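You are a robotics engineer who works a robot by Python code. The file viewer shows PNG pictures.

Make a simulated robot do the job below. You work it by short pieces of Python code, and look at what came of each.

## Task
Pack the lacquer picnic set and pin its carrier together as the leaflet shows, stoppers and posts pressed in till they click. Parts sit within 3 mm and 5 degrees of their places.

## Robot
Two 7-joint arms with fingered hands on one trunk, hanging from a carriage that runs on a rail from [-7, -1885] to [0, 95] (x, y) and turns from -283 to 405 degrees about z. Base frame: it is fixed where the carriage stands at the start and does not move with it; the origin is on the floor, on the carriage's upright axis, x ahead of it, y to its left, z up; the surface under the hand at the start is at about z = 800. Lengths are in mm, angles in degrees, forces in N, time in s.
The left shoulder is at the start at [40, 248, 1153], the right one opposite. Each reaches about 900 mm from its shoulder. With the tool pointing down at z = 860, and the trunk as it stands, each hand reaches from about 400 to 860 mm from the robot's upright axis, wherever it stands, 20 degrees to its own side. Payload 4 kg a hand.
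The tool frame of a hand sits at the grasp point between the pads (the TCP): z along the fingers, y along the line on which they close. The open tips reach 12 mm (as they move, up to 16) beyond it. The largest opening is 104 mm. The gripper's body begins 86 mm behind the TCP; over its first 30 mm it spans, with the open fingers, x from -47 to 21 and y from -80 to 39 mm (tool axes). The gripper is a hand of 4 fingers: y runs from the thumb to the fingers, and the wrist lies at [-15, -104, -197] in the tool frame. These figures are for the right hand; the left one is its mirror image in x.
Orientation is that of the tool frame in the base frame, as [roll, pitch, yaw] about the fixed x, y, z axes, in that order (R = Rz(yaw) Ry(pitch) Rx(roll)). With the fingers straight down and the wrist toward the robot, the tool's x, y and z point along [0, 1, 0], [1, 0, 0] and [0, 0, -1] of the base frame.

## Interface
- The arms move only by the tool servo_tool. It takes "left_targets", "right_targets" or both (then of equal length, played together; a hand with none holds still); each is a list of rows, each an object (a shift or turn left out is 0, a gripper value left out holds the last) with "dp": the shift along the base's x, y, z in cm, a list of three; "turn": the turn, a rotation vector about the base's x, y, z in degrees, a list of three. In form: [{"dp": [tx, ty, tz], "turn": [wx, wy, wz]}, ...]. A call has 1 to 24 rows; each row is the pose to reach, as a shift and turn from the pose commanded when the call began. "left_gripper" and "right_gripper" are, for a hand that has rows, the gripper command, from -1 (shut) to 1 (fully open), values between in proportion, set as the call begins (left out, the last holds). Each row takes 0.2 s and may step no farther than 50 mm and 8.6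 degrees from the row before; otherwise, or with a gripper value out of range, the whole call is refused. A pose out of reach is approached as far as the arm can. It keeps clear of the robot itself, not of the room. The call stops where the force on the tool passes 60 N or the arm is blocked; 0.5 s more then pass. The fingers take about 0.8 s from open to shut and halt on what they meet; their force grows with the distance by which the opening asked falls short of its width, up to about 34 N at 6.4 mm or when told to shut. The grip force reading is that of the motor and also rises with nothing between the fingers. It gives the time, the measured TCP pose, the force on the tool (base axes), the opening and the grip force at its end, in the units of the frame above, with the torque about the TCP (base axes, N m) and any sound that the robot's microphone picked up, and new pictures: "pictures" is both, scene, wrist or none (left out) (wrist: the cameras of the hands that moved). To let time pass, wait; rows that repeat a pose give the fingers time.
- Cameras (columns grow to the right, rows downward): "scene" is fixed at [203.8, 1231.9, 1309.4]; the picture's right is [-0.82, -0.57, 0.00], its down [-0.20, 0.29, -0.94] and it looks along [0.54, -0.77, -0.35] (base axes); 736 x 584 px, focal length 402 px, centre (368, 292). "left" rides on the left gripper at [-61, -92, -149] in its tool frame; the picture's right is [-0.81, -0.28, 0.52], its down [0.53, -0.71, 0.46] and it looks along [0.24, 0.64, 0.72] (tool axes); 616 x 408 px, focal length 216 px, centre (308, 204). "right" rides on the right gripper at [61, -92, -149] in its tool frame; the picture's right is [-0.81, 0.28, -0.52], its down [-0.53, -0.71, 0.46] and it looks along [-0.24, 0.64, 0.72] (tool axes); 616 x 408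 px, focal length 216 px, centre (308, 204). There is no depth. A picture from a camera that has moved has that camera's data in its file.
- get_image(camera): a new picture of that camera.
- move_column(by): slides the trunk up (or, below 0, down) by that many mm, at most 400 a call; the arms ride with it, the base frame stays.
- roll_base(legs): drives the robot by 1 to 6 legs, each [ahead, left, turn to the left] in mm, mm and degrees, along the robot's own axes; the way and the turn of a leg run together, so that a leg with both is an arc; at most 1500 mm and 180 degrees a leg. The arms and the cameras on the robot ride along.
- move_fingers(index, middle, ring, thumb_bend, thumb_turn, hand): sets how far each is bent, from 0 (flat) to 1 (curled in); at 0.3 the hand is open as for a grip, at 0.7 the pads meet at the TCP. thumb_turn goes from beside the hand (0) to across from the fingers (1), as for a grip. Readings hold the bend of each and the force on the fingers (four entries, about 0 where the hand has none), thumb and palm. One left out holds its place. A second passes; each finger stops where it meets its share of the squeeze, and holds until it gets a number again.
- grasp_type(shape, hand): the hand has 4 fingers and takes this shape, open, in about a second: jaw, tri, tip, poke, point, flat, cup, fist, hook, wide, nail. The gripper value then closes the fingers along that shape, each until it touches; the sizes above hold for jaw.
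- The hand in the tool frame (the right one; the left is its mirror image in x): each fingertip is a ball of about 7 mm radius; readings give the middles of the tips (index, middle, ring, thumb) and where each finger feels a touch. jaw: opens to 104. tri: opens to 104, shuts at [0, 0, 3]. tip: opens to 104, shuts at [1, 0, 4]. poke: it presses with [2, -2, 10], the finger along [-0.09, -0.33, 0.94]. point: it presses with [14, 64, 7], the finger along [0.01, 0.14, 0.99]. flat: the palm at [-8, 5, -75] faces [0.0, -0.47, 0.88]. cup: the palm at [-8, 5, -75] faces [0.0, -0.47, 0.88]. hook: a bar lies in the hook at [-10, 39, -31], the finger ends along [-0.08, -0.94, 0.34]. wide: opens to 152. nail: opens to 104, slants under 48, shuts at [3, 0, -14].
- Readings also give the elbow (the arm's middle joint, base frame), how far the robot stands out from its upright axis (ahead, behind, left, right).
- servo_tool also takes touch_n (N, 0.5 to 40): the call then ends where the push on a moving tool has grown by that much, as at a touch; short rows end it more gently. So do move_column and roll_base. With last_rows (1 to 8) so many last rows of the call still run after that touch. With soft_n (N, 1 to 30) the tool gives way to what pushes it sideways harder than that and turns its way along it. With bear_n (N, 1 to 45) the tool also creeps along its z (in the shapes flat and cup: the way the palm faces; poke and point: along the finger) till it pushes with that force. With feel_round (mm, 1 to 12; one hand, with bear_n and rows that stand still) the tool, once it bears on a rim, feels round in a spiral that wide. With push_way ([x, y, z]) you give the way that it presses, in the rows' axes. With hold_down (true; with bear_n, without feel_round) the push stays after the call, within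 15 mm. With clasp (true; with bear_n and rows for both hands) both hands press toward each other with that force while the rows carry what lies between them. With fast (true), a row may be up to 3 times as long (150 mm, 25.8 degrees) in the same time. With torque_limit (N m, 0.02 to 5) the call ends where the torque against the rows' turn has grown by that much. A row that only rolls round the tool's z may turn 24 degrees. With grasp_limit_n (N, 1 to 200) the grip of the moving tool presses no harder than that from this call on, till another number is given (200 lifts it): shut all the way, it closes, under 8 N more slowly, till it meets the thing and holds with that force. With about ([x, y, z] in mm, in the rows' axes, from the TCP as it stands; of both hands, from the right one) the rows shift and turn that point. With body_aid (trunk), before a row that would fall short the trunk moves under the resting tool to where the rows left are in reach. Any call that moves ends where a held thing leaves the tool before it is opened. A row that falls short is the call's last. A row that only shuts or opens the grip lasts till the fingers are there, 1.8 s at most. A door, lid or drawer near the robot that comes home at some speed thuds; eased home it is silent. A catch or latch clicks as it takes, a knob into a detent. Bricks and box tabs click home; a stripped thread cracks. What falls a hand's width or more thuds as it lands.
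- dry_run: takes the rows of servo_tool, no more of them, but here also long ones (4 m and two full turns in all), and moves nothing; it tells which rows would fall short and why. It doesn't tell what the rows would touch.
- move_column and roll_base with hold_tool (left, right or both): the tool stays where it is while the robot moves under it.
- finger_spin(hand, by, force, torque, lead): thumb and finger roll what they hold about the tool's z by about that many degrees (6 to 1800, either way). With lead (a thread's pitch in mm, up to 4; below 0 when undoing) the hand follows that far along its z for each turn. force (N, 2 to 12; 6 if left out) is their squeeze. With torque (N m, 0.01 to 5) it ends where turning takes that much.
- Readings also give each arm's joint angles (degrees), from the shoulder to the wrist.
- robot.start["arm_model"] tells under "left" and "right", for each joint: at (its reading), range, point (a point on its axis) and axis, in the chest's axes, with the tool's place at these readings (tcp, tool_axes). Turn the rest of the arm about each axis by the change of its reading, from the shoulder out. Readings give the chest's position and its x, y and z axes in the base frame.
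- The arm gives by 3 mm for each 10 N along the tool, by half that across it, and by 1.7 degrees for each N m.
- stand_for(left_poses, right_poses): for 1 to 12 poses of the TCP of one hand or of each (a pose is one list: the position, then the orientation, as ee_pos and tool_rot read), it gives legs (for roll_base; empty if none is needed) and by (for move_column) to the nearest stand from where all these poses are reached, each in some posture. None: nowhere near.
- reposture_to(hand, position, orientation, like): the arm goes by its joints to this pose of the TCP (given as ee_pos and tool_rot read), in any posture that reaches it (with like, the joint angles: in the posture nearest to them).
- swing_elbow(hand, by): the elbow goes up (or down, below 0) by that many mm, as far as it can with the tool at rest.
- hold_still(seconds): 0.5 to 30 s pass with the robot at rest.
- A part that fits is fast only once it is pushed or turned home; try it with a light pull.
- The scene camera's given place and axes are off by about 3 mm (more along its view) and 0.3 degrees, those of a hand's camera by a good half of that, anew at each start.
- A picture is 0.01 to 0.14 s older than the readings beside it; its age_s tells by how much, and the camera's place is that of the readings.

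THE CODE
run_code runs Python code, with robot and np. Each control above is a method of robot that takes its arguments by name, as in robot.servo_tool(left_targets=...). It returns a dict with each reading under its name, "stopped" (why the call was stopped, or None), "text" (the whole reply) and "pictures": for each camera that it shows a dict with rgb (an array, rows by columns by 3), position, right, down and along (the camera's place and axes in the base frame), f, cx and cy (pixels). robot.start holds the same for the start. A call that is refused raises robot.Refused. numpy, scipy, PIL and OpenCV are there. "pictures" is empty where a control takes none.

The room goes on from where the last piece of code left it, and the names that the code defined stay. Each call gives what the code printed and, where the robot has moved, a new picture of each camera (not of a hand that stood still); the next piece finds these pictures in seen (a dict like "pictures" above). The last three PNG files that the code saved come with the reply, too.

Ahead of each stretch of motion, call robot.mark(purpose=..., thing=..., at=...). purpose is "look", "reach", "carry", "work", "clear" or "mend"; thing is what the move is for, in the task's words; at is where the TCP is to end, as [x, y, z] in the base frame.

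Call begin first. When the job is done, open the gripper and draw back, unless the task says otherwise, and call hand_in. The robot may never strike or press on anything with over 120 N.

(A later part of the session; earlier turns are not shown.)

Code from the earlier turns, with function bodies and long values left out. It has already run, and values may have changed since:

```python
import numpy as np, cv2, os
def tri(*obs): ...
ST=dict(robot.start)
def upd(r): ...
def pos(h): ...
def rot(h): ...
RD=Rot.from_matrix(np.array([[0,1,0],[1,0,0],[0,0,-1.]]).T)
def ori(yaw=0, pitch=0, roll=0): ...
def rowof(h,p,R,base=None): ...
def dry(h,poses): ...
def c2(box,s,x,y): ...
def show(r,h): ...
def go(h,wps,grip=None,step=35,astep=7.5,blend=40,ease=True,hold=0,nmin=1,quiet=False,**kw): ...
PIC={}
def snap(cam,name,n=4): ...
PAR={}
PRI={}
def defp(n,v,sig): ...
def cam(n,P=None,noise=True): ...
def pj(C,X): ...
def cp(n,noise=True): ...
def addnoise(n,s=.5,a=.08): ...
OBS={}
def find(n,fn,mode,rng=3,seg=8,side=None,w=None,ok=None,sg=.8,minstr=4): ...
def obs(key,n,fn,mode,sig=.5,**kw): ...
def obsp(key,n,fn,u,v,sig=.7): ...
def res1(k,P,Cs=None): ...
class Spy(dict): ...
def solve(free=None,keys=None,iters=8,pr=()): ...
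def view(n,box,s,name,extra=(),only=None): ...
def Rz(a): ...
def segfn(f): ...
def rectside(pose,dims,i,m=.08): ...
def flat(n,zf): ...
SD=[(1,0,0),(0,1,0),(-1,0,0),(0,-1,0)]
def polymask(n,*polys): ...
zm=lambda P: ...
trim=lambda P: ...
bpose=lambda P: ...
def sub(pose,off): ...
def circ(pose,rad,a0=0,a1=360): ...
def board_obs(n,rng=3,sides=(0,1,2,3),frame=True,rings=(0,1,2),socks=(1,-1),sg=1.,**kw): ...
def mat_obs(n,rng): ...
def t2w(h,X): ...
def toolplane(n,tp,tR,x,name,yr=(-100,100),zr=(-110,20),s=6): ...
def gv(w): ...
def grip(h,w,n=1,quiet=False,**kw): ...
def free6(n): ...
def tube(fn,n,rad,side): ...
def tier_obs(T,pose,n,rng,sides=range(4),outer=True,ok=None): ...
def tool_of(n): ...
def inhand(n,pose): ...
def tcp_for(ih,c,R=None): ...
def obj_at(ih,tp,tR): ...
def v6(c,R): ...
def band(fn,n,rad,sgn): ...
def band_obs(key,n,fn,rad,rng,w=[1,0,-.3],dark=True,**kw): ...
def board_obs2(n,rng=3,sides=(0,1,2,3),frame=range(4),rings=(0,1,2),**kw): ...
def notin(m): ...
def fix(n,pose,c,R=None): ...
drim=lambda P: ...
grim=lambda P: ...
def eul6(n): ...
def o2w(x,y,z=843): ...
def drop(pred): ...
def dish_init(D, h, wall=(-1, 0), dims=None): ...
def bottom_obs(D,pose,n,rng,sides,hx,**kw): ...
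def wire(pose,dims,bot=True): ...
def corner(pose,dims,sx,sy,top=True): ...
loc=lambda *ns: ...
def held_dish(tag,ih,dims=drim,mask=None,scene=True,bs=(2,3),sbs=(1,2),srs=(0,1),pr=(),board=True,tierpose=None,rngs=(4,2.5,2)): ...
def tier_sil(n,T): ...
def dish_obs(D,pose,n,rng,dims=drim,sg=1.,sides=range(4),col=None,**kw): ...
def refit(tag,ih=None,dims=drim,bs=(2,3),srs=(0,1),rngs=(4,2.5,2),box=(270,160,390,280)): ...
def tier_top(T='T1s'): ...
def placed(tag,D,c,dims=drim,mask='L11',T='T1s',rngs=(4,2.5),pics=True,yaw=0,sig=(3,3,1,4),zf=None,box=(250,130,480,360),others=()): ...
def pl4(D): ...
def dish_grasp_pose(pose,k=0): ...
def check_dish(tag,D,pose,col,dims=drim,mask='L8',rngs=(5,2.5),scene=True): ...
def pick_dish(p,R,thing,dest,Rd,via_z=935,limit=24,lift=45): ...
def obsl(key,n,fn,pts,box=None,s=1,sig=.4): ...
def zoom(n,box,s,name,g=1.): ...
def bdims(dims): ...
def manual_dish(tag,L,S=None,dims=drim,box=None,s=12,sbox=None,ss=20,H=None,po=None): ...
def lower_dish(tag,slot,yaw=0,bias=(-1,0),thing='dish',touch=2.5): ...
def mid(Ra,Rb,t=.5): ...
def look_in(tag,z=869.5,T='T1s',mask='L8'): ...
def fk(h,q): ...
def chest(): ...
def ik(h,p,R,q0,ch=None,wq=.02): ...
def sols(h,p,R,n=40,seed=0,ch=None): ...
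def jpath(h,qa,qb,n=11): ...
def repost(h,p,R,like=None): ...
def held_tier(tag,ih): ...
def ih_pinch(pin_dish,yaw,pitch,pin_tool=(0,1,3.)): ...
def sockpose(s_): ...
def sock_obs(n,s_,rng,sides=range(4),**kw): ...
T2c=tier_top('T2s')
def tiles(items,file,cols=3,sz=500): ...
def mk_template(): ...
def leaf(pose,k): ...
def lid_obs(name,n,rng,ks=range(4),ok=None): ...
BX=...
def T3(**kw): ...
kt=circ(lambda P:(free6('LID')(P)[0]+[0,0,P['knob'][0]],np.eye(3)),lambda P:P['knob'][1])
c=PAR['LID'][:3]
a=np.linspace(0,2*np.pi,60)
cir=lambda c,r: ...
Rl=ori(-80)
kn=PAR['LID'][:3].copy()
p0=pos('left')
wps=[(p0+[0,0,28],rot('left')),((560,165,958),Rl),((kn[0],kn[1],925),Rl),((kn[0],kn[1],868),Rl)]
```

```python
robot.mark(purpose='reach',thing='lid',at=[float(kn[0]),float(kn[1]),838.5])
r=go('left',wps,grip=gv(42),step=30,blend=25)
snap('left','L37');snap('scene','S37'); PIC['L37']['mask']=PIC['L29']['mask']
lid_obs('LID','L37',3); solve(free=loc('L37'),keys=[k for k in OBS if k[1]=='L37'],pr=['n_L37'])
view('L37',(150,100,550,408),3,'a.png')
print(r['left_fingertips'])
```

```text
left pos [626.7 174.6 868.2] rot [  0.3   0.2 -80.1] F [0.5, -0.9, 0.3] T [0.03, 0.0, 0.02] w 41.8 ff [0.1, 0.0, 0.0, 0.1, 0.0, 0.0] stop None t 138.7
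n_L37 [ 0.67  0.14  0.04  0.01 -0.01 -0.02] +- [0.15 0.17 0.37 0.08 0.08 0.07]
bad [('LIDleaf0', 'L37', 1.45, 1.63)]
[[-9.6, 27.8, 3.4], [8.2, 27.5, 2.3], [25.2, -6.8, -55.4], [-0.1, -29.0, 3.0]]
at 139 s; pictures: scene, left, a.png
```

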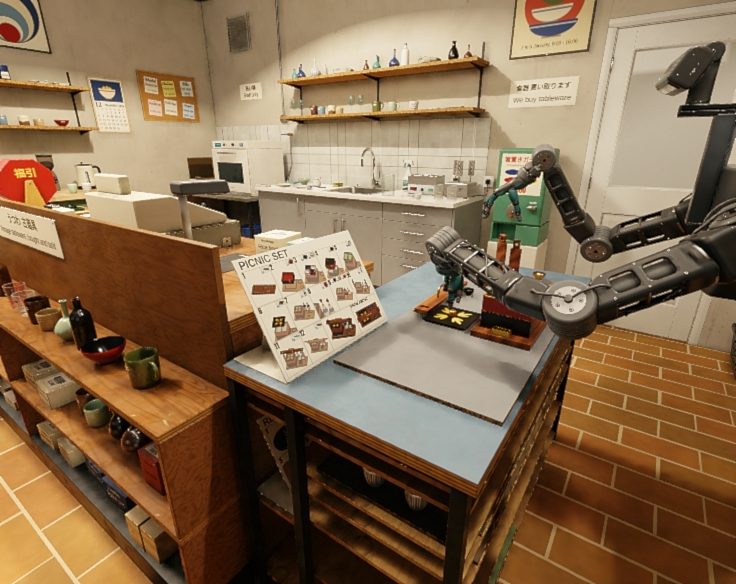

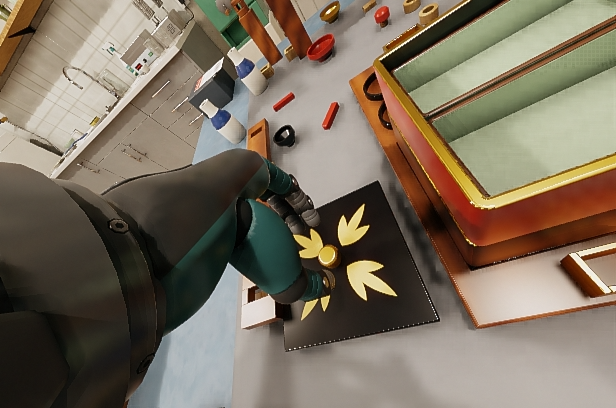

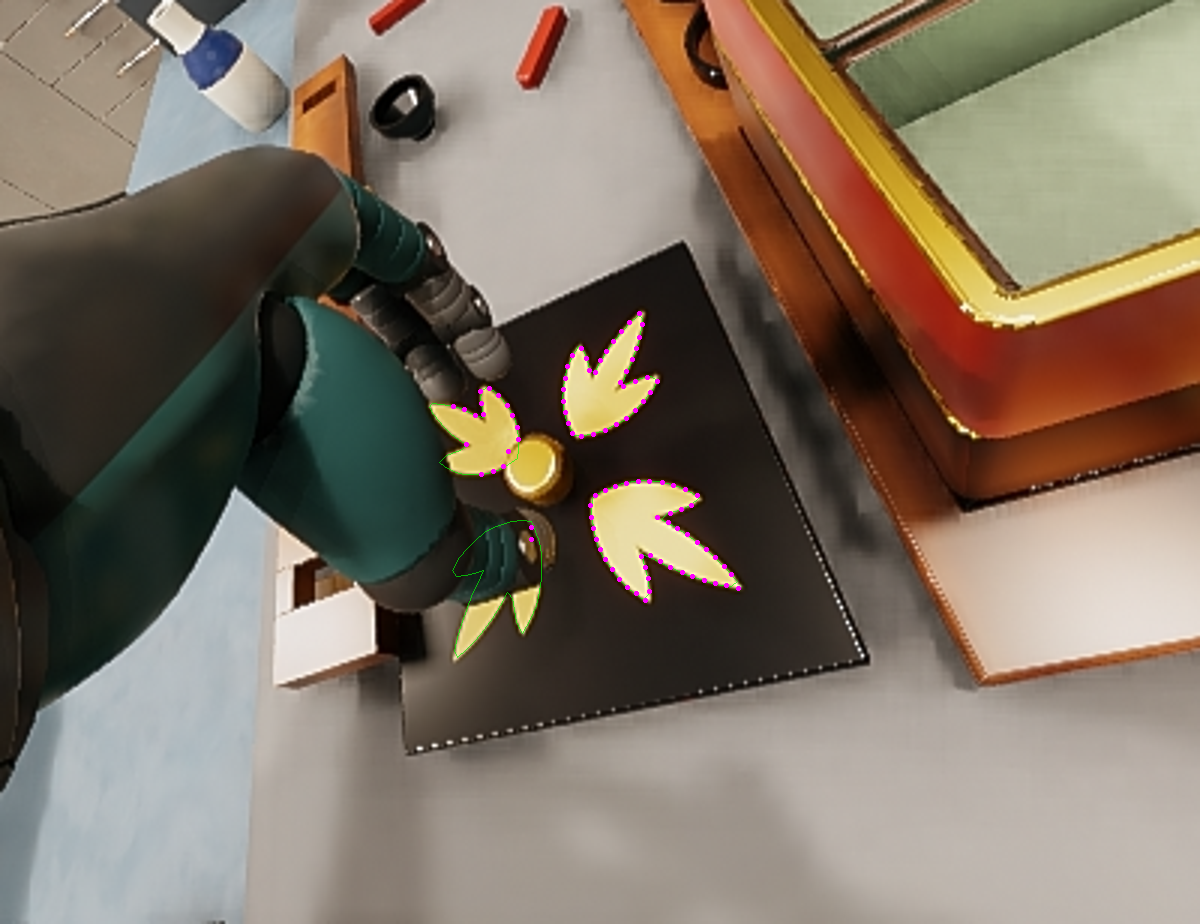

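```python
pg=kn-Rl.apply([-0.3,1.3,0])-PAR['n_L37'][:3]; pg[2]=838.7
r=go('left',[(pg+[0,0,10],Rl),(pg,Rl)],step=12,touch_n=4)
r=grip('left',0,grasp_limit_n=20)
snap('left','L38'); PIC['L38']['mask']=PIC['L29']['mask']
zoom('L38',(200,130,480,400),4,'a.png')
```

```text
left pos [624.9 172.7 839.6] rot [  0.4   0.1 -80.1] F [0.0, 0.9, -0.3] T [0.02, 0.0, 0.01] w 41.8 ff [0.0, 0.0, 0.0, 0.1, 0.0, 0.1] stop None t 140.3
left pos [624.4 173.  839. ] rot [  0.3   0.  -80.1] F [-1.0, -0.6, 1.3] T [-0.07, 0.03, 0.0] w 12.5 ff [6.7, 5.5, 0.1, 0.1, 10.5, 0.0] stop None t 142.1
   > left_mean force: [-0.28, -0.46, 0.38]
   > left_touch: [[-5.9, 7.0, 3.9], [6.1, 8.6, 3.3], -, [0.0, -9.9, 3.1]]
   > right_mean force: [0.03, 0.01, 0.02]
   tips [[-9.1, 9.5, 4.1], [8.8, 12.7, 2.2], [24.9, -7.2, -57.8], [0.8, -14.2, 3.3]] gf 13.9
at 142 s; pictures: scene, left, a.png
```

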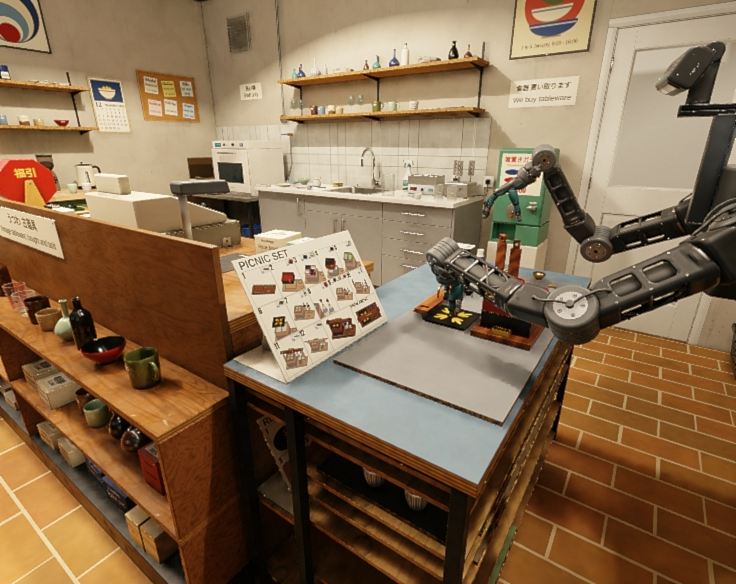

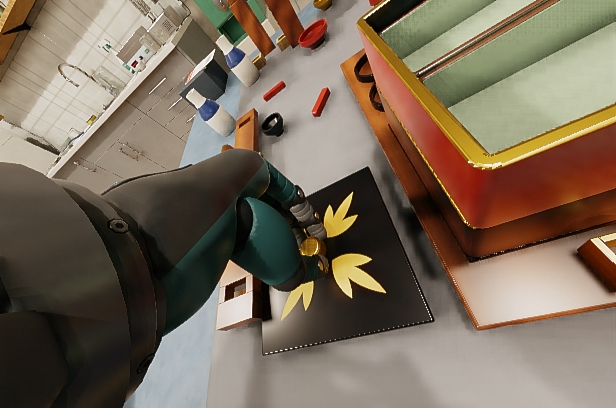

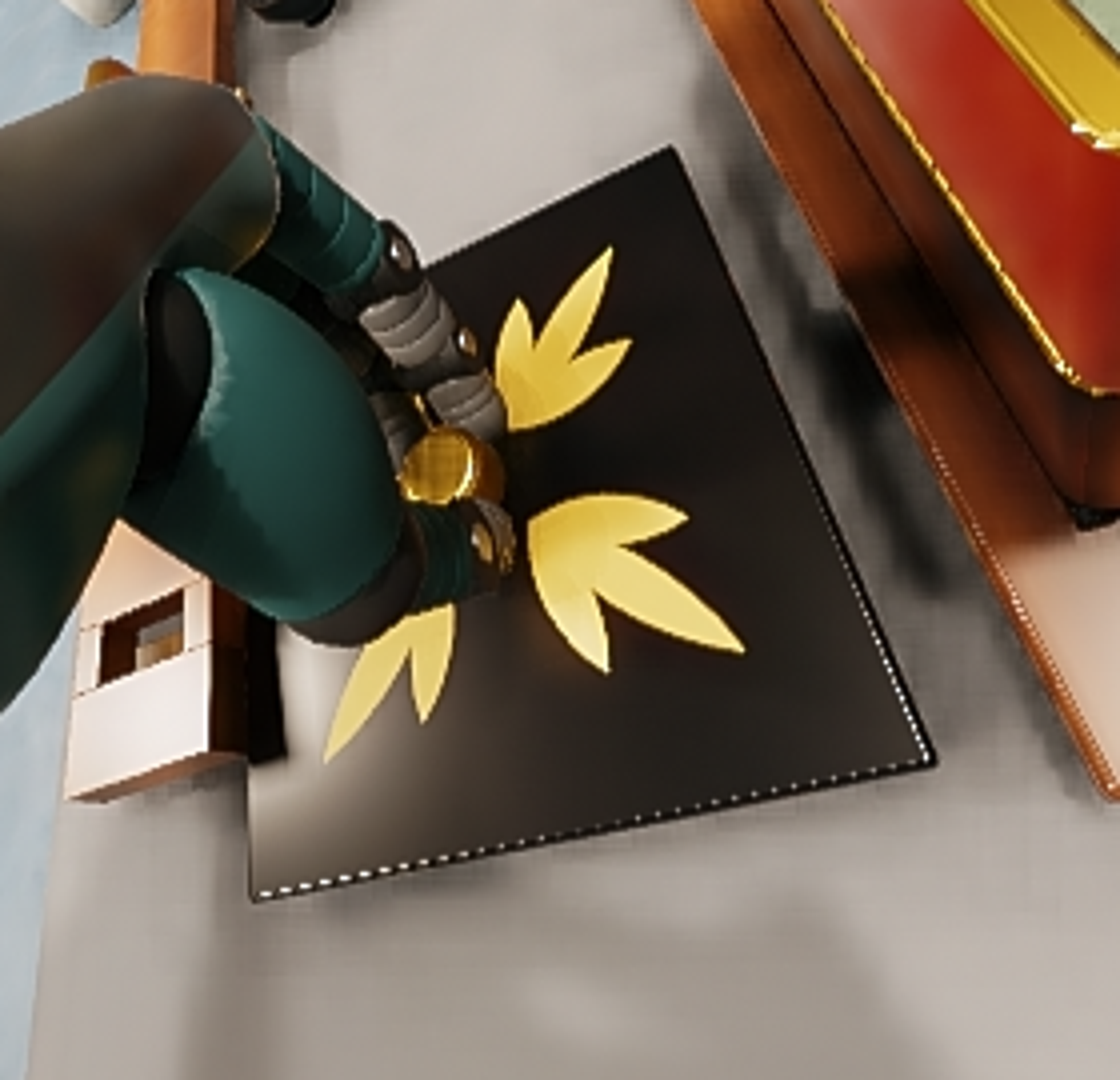

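```python
p0=pos('left'); Rl=rot('left')
off=p0-kn
hov=np.array([T2c[0]+off[0],T2c[1]+off[1],975.])
print(dry('left',[(p0+[-8,0,120],Rl),(hov,Rl),(hov-[0,0,30],Rl)]))
robot.mark(purpose='carry',thing='lid',at=[float(hov[0]),float(hov[1]),946.])
r=go('left',[(p0+[-7,0,1],Rl),(p0+[-8,0,18],Rl)],step=6,blend=2,touch_n=6)
if not r['stopped']:
    r=go('left',[(p0+[-12,0,135],Rl),(hov+[60,8,6],Rl),(hov,Rl)],step=26,blend=30)
snap('left','L39');snap('scene','S39'); PIC['L39']['mask']=PIC['L29']['mask']
```

```text
every row is in reach
left fingertips at the last pose, as now bent (base frame): [[452.0, 139.0, 941.0], [470.0, 139.0, 942.0], [482.0, 161.0, 1003.0], [456.0, 165.0, 942.0]]
left pos [616.6 172.9 857. ] rot [  0.4   0.1 -80. ] F [0.5, -0.7, -0.9] T [0.01, 0.03, 0.02] w 10.9 ff [10.3, 8.7, 0.0, 0.1, 18.1, 0.1] stop None t 143.7
   > left_touch: [[-7.1, 6.4, 3.7], [7.1, 8.9, 3.2], -, [0.7, -9.4, 1.9]]
left pos [458.9 149.6 973.4] rot [ -0.1   0.2 -80.1] F [-0.5, -0.3, -1.1] T [-0.02, 0.0, 0.0] w 10.5 ff [10.0, 8.9, 0.0, 0.1, 17.5, 0.1] stop None t 146.6
   > left_touch: [[-7.1, 6.1, 4.1], [7.2, 9.3, 3.8], -, [-0.6, -8.9, 1.3]]
at 147 s; pictures: scene, left
```

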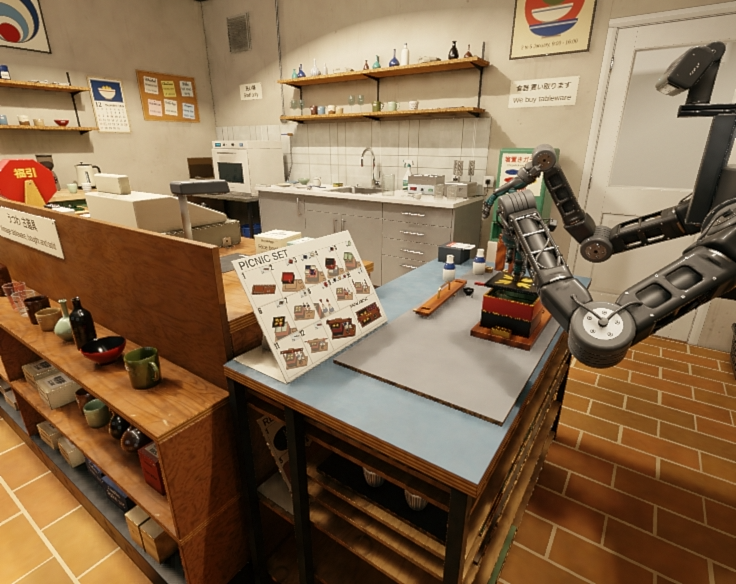

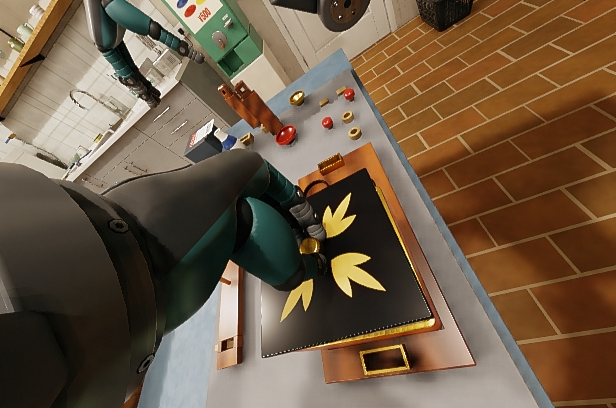

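```python
n='L39'; tp,tR=PIC[n]['tp'],PIC[n]['tR']
defp('H39',np.r_[tp-off,0,0,0],[5,5,5,8,8,8])
from functools import partial
def lid_edges(name,n,rng,sides,ok=None):
    for i in sides: obs(f'{name}e{i}',n,rectside(free6(name),lambda P:(P['lidh'][0],P['lidh'][0],-0.3),i,.03),'edge',rng=rng,seg=10,minstr=10,ok=ok)
defp('lidh',[66.],[1.])
for k in [k for k in OBS if k[1]=='L39']: del OBS[k]
addnoise(n)
for rng in (5,3,1.5):
    lid_obs('H39',n,rng,ks=[1,2])
    solve(free=lambda x:x=='H39',keys=[k for k in OBS if k[1]==n],pr=['H39'])
c,R=free6('H39')(PAR)
sq=lambda c,R,h,z:np.array([c+R@np.array([a*h,b*h,z]) for a,b in [(1,1),(-1,1),(-1,-1),(1,-1),(1,1)]])
c2,R2=free6('T2s')(PAR)
view(n,(240,130,500,400),4,'a.png',extra=[sq(c,R,66,0),sq(c2,R2,66.8,48.4)])
```

```text
H39 [459.54 149.73 961.2    0.65   1.04   1.23] +- [0.33 0.48 0.85 0.58 0.86 0.24]
bad []
H39 [459.55 149.72 961.21   0.65   0.98   1.24] +- [0.33 0.48 0.85 0.58 0.86 0.24]
bad []
H39 [459.58 149.77 961.35   0.68   0.73   1.31] +- [0.33 0.48 0.85 0.58 0.86 0.24]
bad []
at 147 s; pictures: a.png
```

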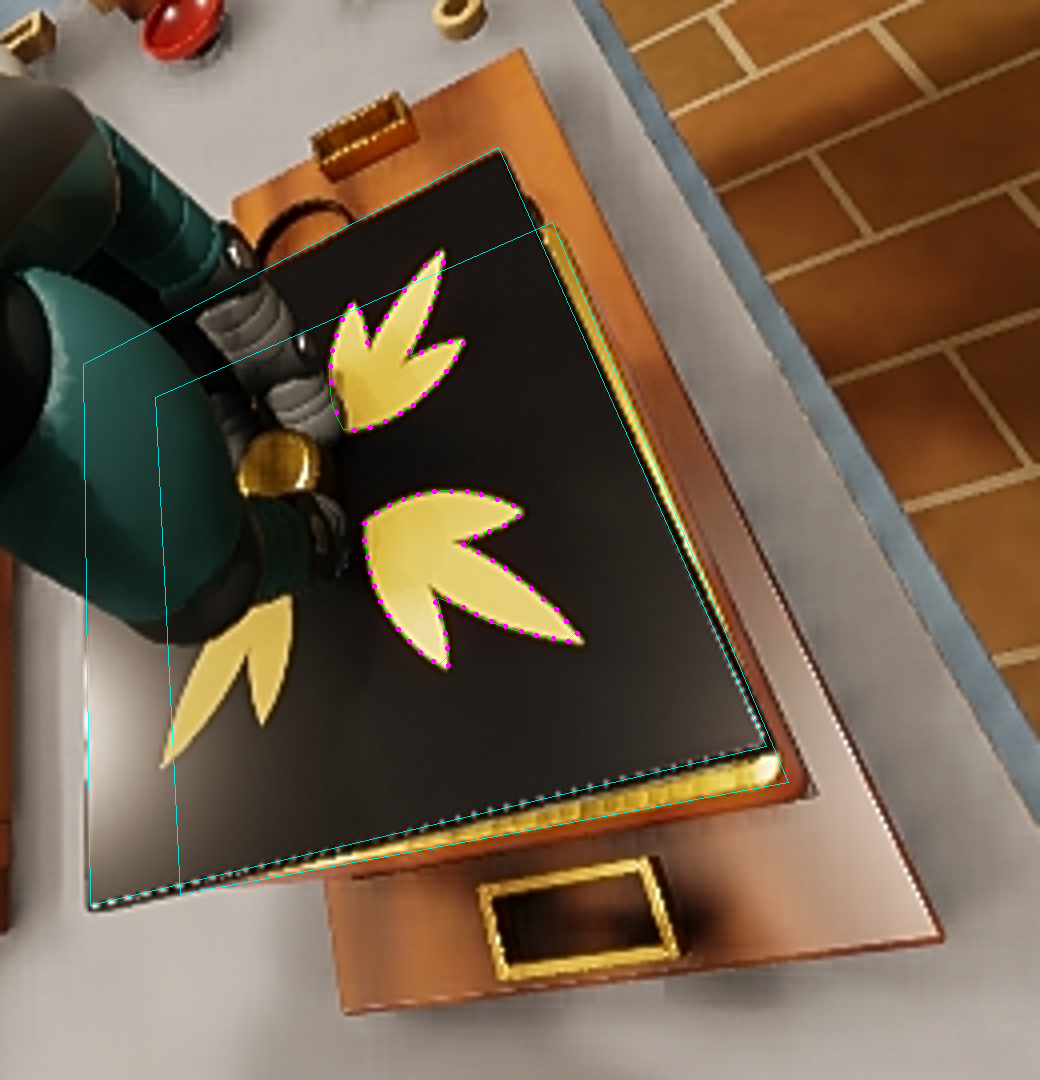

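```python
n='L39'
polymask(n,[(0,160),(130,185),(215,150),(265,150),(300,190),(326,228),(328,272),(305,282),(280,292),(240,270),(160,340),(120,408),(0,408)])
lid_obs('H39',n,2,ks=[0,1,2])
lm=np.zeros((408,616),np.uint8); cv2.fillPoly(lm,[pj(cam(n),sq(c,R,70,0)).astype(np.int32),pj(cam(n),sq(c2,R2,70,48.4)).astype(np.int32),pj(cam(n),sq(c2,R2,72,-44)).astype(np.int32)],1); lm=lm>0
board_obs2(n,rng=3,sides=(1,2,3),frame=[],rings=(),ok=notin(lm))
sock_obs(n,1,3); sock_obs(n,-1,3)
obs('H39e3',n,rectside(free6('H39'),lambda P:(66,66,-.3),3,.03),'dn',side=[0,1,0],rng=2,seg=10,minstr=10)
solve(free=loc('H39',n),keys=[k for k in OBS if k[1]==n],pr=['H39','n_L39'])
c,R=free6('H39')(PAR)
view(n,(240,130,500,400),4,'a.png',extra=[sq(c,R,66,0),sq(c2,R2,66.8,48.4)])
p,Rt=fix(n,free6('H39'),T2c+[0,0,8],Rz(-0.4)); print(p,(Rt*RD.inv()).as_rotvec(degrees=True),pos('left'))
```

```text
H39 [460.56 149.48 961.22   1.05  -0.13   1.58] +- [0.32 0.32 0.61 0.34 0.43 0.17]
n_L39 [ 0.91 -0.46 -0.64 -0.06 -0.07  0.05] +- [0.22 0.19 0.35 0.07 0.07 0.06]
bad [('Bside1', 'L39', 0.11, 1.17), ('sk-1_0', 'L39', -2.15, 2.15), ('sk-1_3', 'L39', -2.2, 2.2)]
[458.  150.3 946.5] [ -1.1  -0.4 -82.1] [458.9 149.6 973.4]
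at 147 s; pictures: a.png
```

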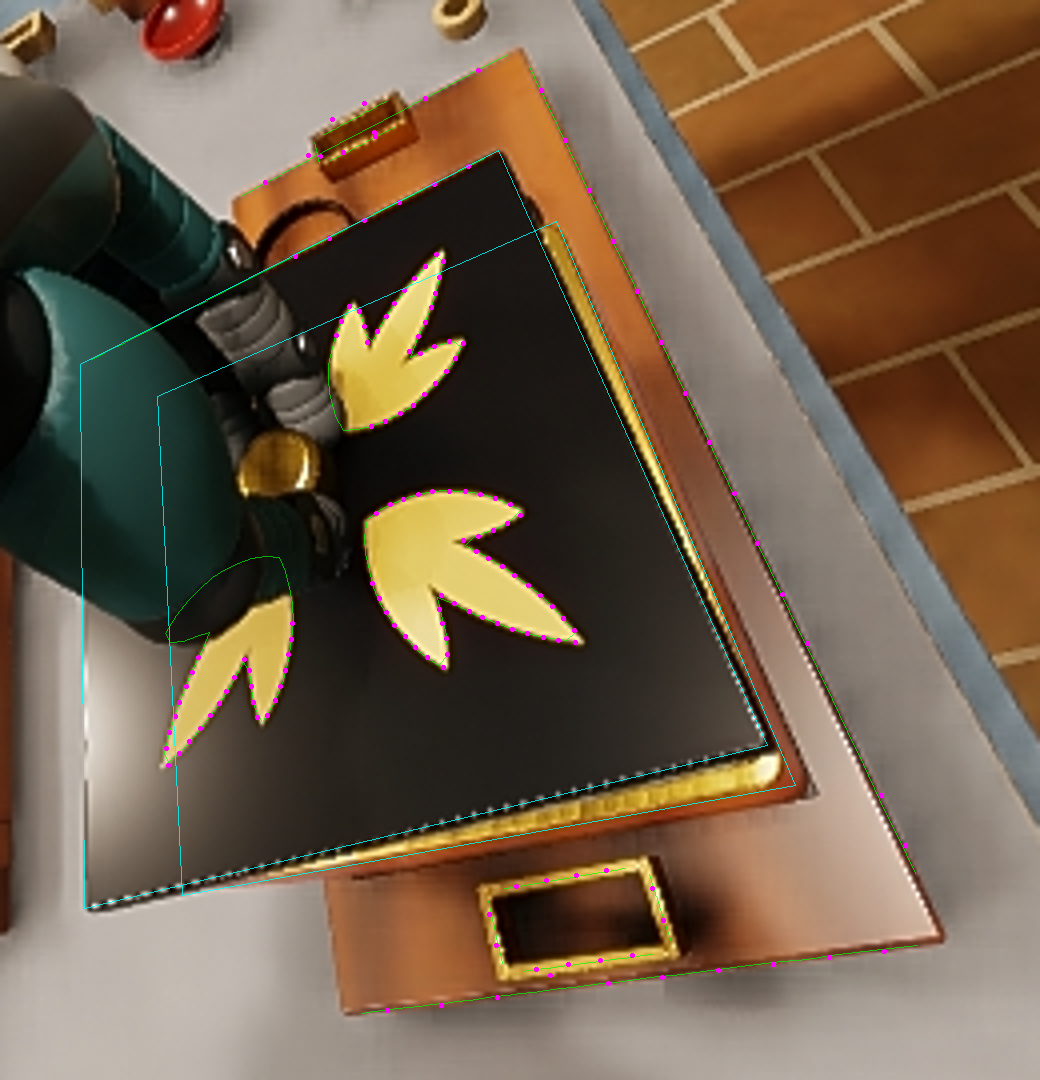

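```python
lm=np.zeros((408,616),np.uint8); cv2.fillPoly(lm,[pj(cam(n),sq(c,R,67,0)).astype(np.int32),pj(cam(n),sq(c,R,66.3,-7)).astype(np.int32)],1); lm=lm>0
for i in (1,2):
    cl=rectside(free6('T2s'),trim,i); out=R2@np.array(SD[i],float)
    obs(f'T2sout{i}',n,tube(cl,n,lambda P:P['tr'],lambda P,X,o=out:o),'dn',side=out,w=[.3,.7,-.8] if i==2 else [0,1,0],rng=2.5,seg=10,minstr=8,sig=.4,ok=notin(lm))
solve(free=loc('H39',n),keys=[k for k in OBS if k[1]==n and k[0][0] in 'HT'],pr=['H39','n_L39'])
print(PAR['tr'])
view(n,(300,160,480,380),5,'a.png',only='T2')
p,Rt=fix(n,free6('H39'),T2c+[0,0,8],Rz(-0.4)); print(p,(Rt*RD.inv()).as_rotvec(degrees=True),pos('left'))
```

```text
H39 [460.39 150.09 961.87   1.11  -0.09   1.48] +- [0.28 0.28 0.7  0.35 0.43 0.17]
n_L39 [ 0.74  0.14  0.02  0.01 -0.01 -0.05] +- [0.13 0.1  0.5  0.08 0.08 0.07]
bad []
[2.3 1. ]
[458.2 149.7 945.8] [ -1.1  -0.5 -82. ] [458.9 149.6 973.4]
at 147 s; pictures: a.png
```

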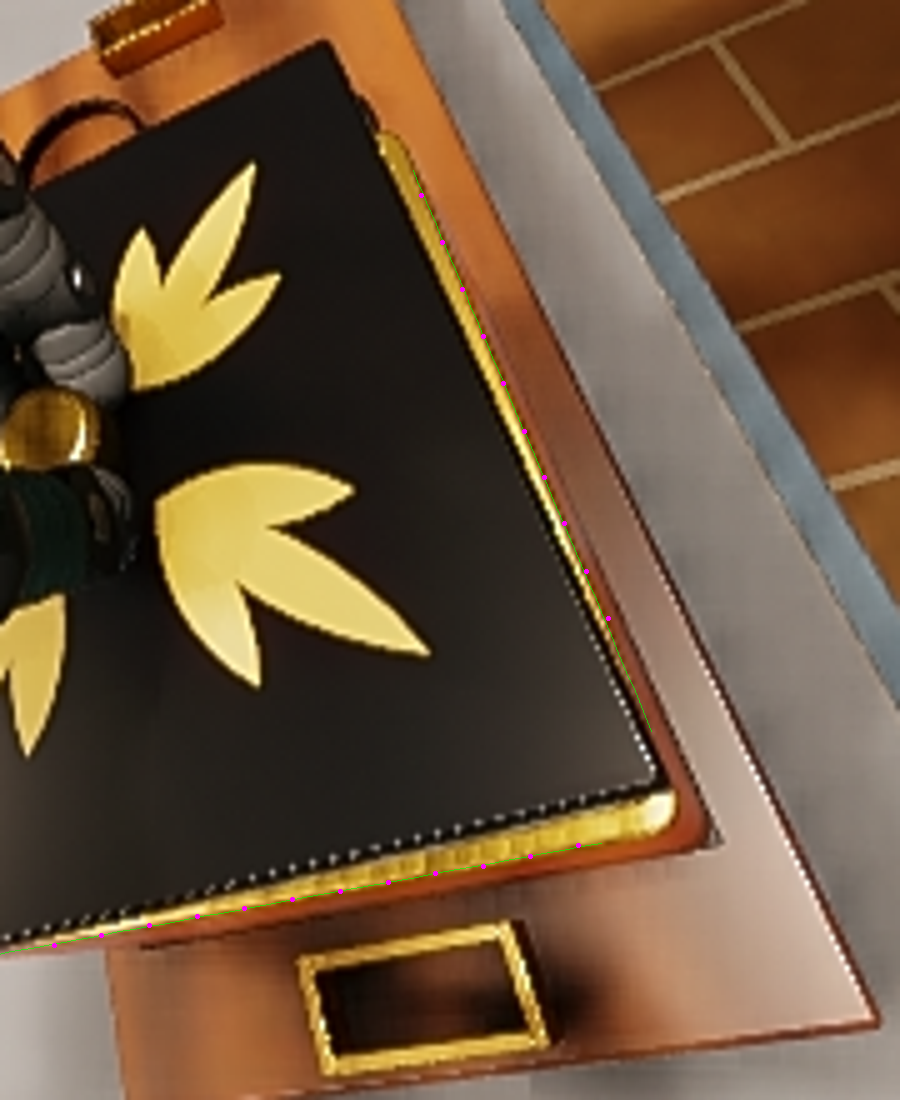

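```python
r=go('left',[(p+[0,0,15],Rt),(p+[0,0,8],Rt),(p+[0,0,-5],Rt)],step=3.5,touch_n=3)
print(pos('left')-p)
n='L40';snap('left',n);snap('scene','S40'); PIC[n]['mask']=PIC['L39']['mask']
c,R=obj_at(inhand('L39',free6('H39')),pos('left'),rot('left')) if False else (None,None)
ih=inhand('L39',free6('H39')); c=pos('left')+rot('left').apply(ih[0]); R=rot('left')*ih[1]
defp('H40',np.r_[c,R.as_rotvec(degrees=True)],[3,3,3,4,4,4])
for rng in (3,1.5):
    lid_obs('H40',n,rng,ks=[0,1,2]); solve(free=lambda x:x=='H40',keys=[k for k in OBS if k[1]==n],pr=['H40'])
zoom(n,(240,130,500,400),4,'a.png'); zoom('S40',(460,250,570,350),8,'b.png')
```

```text
left pos [455.8 147.2 946.9] rot [ -1.3  -0.7 -82.1] F [-3.6, -5.3, 0.6] T [-0.03, -0.03, -0.03] w 7.5 ff [0.0, 8.2, 0.1, 0.1, 0.0, 0.2] stop stopped in row 11 (left hand): the force on the tool changed by as much as was asked; the commanded pose now lies on the row's line, as far along as the tool got t 149.2
   > left_touch: [-, [8.3, 4.7, 3.4], -, -]
[-2.4 -2.5  1.1]
H40 [458.88 148.37 933.77   2.38  -6.06   4.18] +- [0.61 0.68 1.17 0.94 1.01 0.46]
bad [('H40leaf0', 'L40', 0.69, 1.45), ('H40leaf1', 'L40', -0.4, 1.53), ('H40leaf2', 'L40', -0.33, 1.62)]
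H40 [458.49 149.99 935.83   3.88  -6.11   5.21] +- [0.51 0.68 1.12 0.88 0.98 0.39]
bad []
at 149 s; pictures: scene, left, a.png, b.png
```

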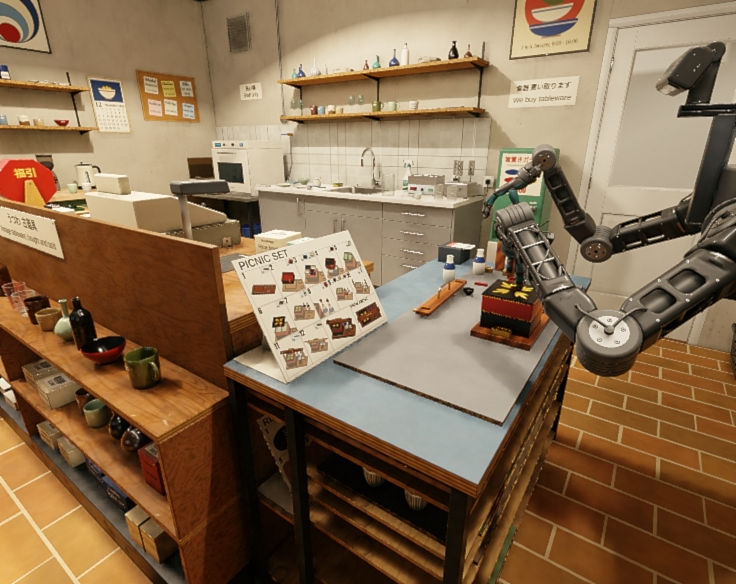

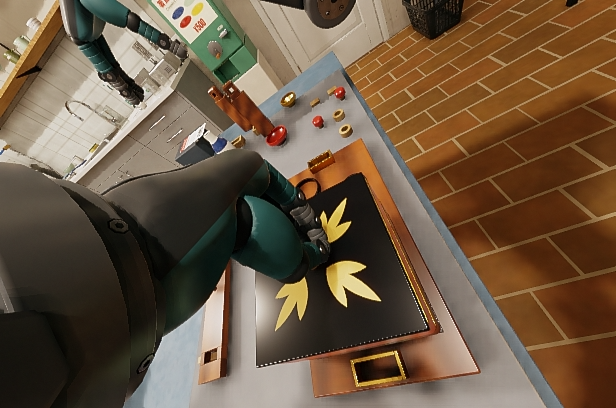

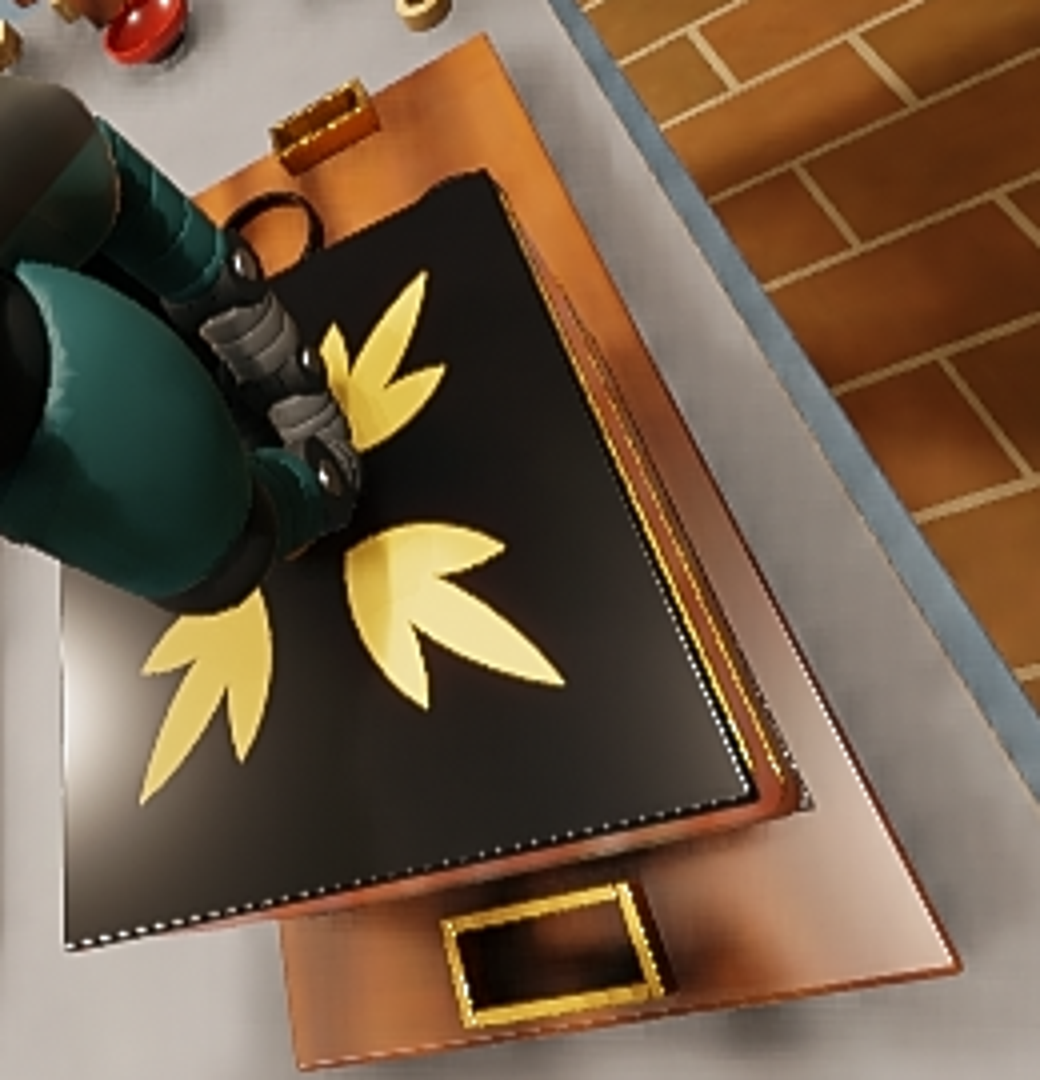

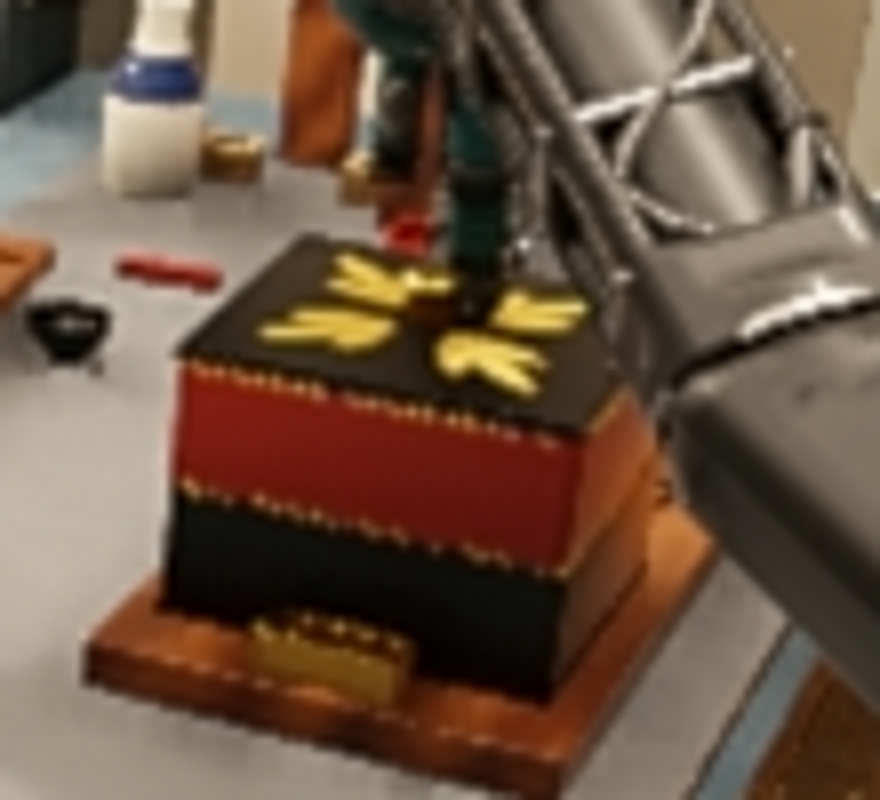

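```python
print(ST['left_fingertips'],ST['left_text'] if 'left_text' in ST else '')
n='L40'
for k in [k for k in OBS if k[1]==n]: del OBS[k]
defp('H40',np.r_[T2c+[0,0,6],0,0,-0.4],[3,3,4,4,4,4])
for rng in (5,3,1.5):
    lid_obs('H40',n,rng,ks=[0,1,2]); solve(free=lambda x:x=='H40',keys=[k for k in OBS if k[1]==n],pr=['H40'])
c,R=free6('H40')(PAR)
lm=np.zeros((408,616),np.uint8); cv2.fillPoly(lm,[pj(cam(n),sq(c,R,70,0)).astype(np.int32),pj(cam(n),sq(c2,R2,72,-44)).astype(np.int32)],1); lm=lm>0
board_obs2(n,rng=3,sides=(1,2,3),frame=[],rings=(),ok=notin(lm)); sock_obs(n,1,3)
obs('H40e3',n,rectside(free6('H40'),lambda P:(66,66,-.3),3,.03),'dn',side=[0,1,0],rng=2,seg=10,minstr=10)
solve(free=loc('H40',n),keys=[k for k in OBS if k[1]==n],pr=['H40','n_L40'])
c,R=free6('H40')(PAR)
view(n,(240,130,500,400),4,'a.png',extra=[sq(c,R,66,0)])
print(rot('left').inv().apply(c-pos('left')))
```

```text
[[-9.3, 4.3, 2.1], [8.4, 9.5, 3.8], [24.9, -3.8, -64.3], [-8.1, -5.1, 0.1]] 
H40 [463.11 151.77 933.05  -2.59   0.19  -1.1 ] +- [0.38 0.37 0.72 0.57 0.6  0.29]
bad [('H40leaf0', 'L40', 0.35, 1.43), ('H40leaf1', 'L40', 1.15, 3.4), ('H40leaf2', 'L40', -0.02, 1.74)]
H40 [462.41 152.86 934.72  -1.92  -0.    -0.57] +- [0.26 0.24 0.45 0.45 0.44 0.17]
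bad []
H40 [462.2  153.15 935.24  -1.87  -0.1   -0.49] +- [0.26 0.23 0.44 0.43 0.42 0.16]
bad []
H40 [462.76 152.08 935.21  -1.92  -0.04  -0.48] +- [0.3  0.27 0.55 0.37 0.42 0.16]
n_L40 [ 0.59 -1.08 -0.07 -0.16 -0.04  0.01] +- [0.19 0.16 0.35 0.07 0.08 0.06]
bad [('Bside1', 'L40', 0.15, 1.37)]
[ 7.7 -4.1 11.5]
at 149 s; pictures: a.png
```

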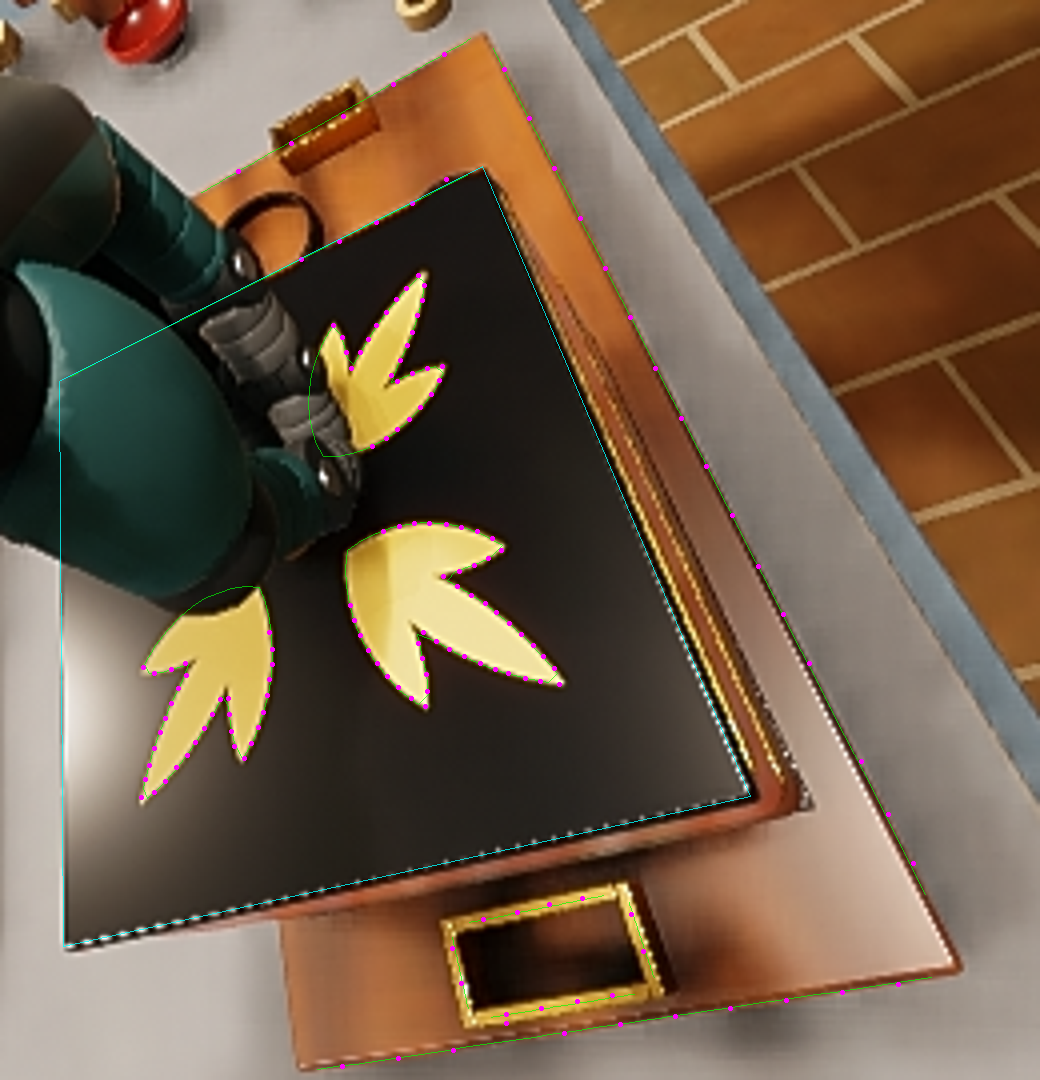

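```python
robot.mark(purpose='clear',thing='lid',at=list(map(float,pos('left'))))
r=grip('left',44)
n='L41';snap('left',n);snap('scene','S41'); PIC[n]['mask']=PIC['L29']['mask']|PIC['L39']['mask']
def fit_lid(n,name,init):
    for k in [k for k in OBS if k[1]==n]: del OBS[k]
    defp(name,init,[3,3,4,4,4,4])
    for rng in (5,3,1.5):
        lid_obs(name,n,rng,ks=[0,1,2]); solve(free=lambda x:x==name,keys=[k for k in OBS if k[1]==n])
    c,R=free6(name)(PAR)
    lm=np.zeros((408,616),np.uint8); cv2.fillPoly(lm,[pj(cam(n),sq(c,R,70,0)).astype(np.int32),pj(cam(n),sq(c2,R2,72,-44)).astype(np.int32)],1); lm=lm>0
    board_obs2(n,rng=3,sides=(1,2,3),frame=[],rings=(),ok=notin(lm)); sock_obs(n,1,3)
    obs(name+'e3',n,rectside(free6(name),lambda P:(66,66,-.3),3,.2),'dn',side=[0,1,0],rng=2,seg=10,minstr=10)
    solve(free=loc(name,n),keys=[k for k in OBS if k[1]==n],pr=[name,'n_'+n])
    return free6(name)(PAR)
c,R=fit_lid(n,'H41',np.r_[T2c+[1,1,7],0,0,-.4])
view(n,(240,130,500,400),4,'a.png',extra=[sq(c,R,66,0)]); zoom('S41',(460,250,570,350),8,'b.png')
```

```text
left pos [456.8 148.5 946.3] rot [ -1.4  -0.8 -82.1] F [1.3, 0.0, 0.1] T [0.01, -0.03, 0.02] w 44.4 ff [0.0, 0.0, 0.1, 0.0, 0.0, 0.0] stop None t 151.0
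   > left_mean force: [-1.4, -2.32, -0.01]
   > right_mean force: [-0.1, 0.12, 0.18]
   tips [[-9.2, 29.2, 4.2], [9.2, 30.1, 4.2], [24.3, -7.0, -55.4], [-0.3, -29.2, 2.3]] gf 0.3
bad [('H41leaf0', 'L41', 1.05, 2.31), ('H41leaf1', 'L41', 0.32, 1.22)]
bad []
bad []
H41 [462.79 151.1  934.    -0.31  -0.15  -0.21] +- [0.34 0.4  0.71 0.48 0.51 0.19]
n_L41 [ 0.59 -0.05 -0.46 -0.09 -0.04  0.04] +- [0.18 0.16 0.35 0.07 0.08 0.06]
bad [('H41e3', 'L41', -0.32, 1.0)]
at 151 s; pictures: scene, left, a.png, b.png
```

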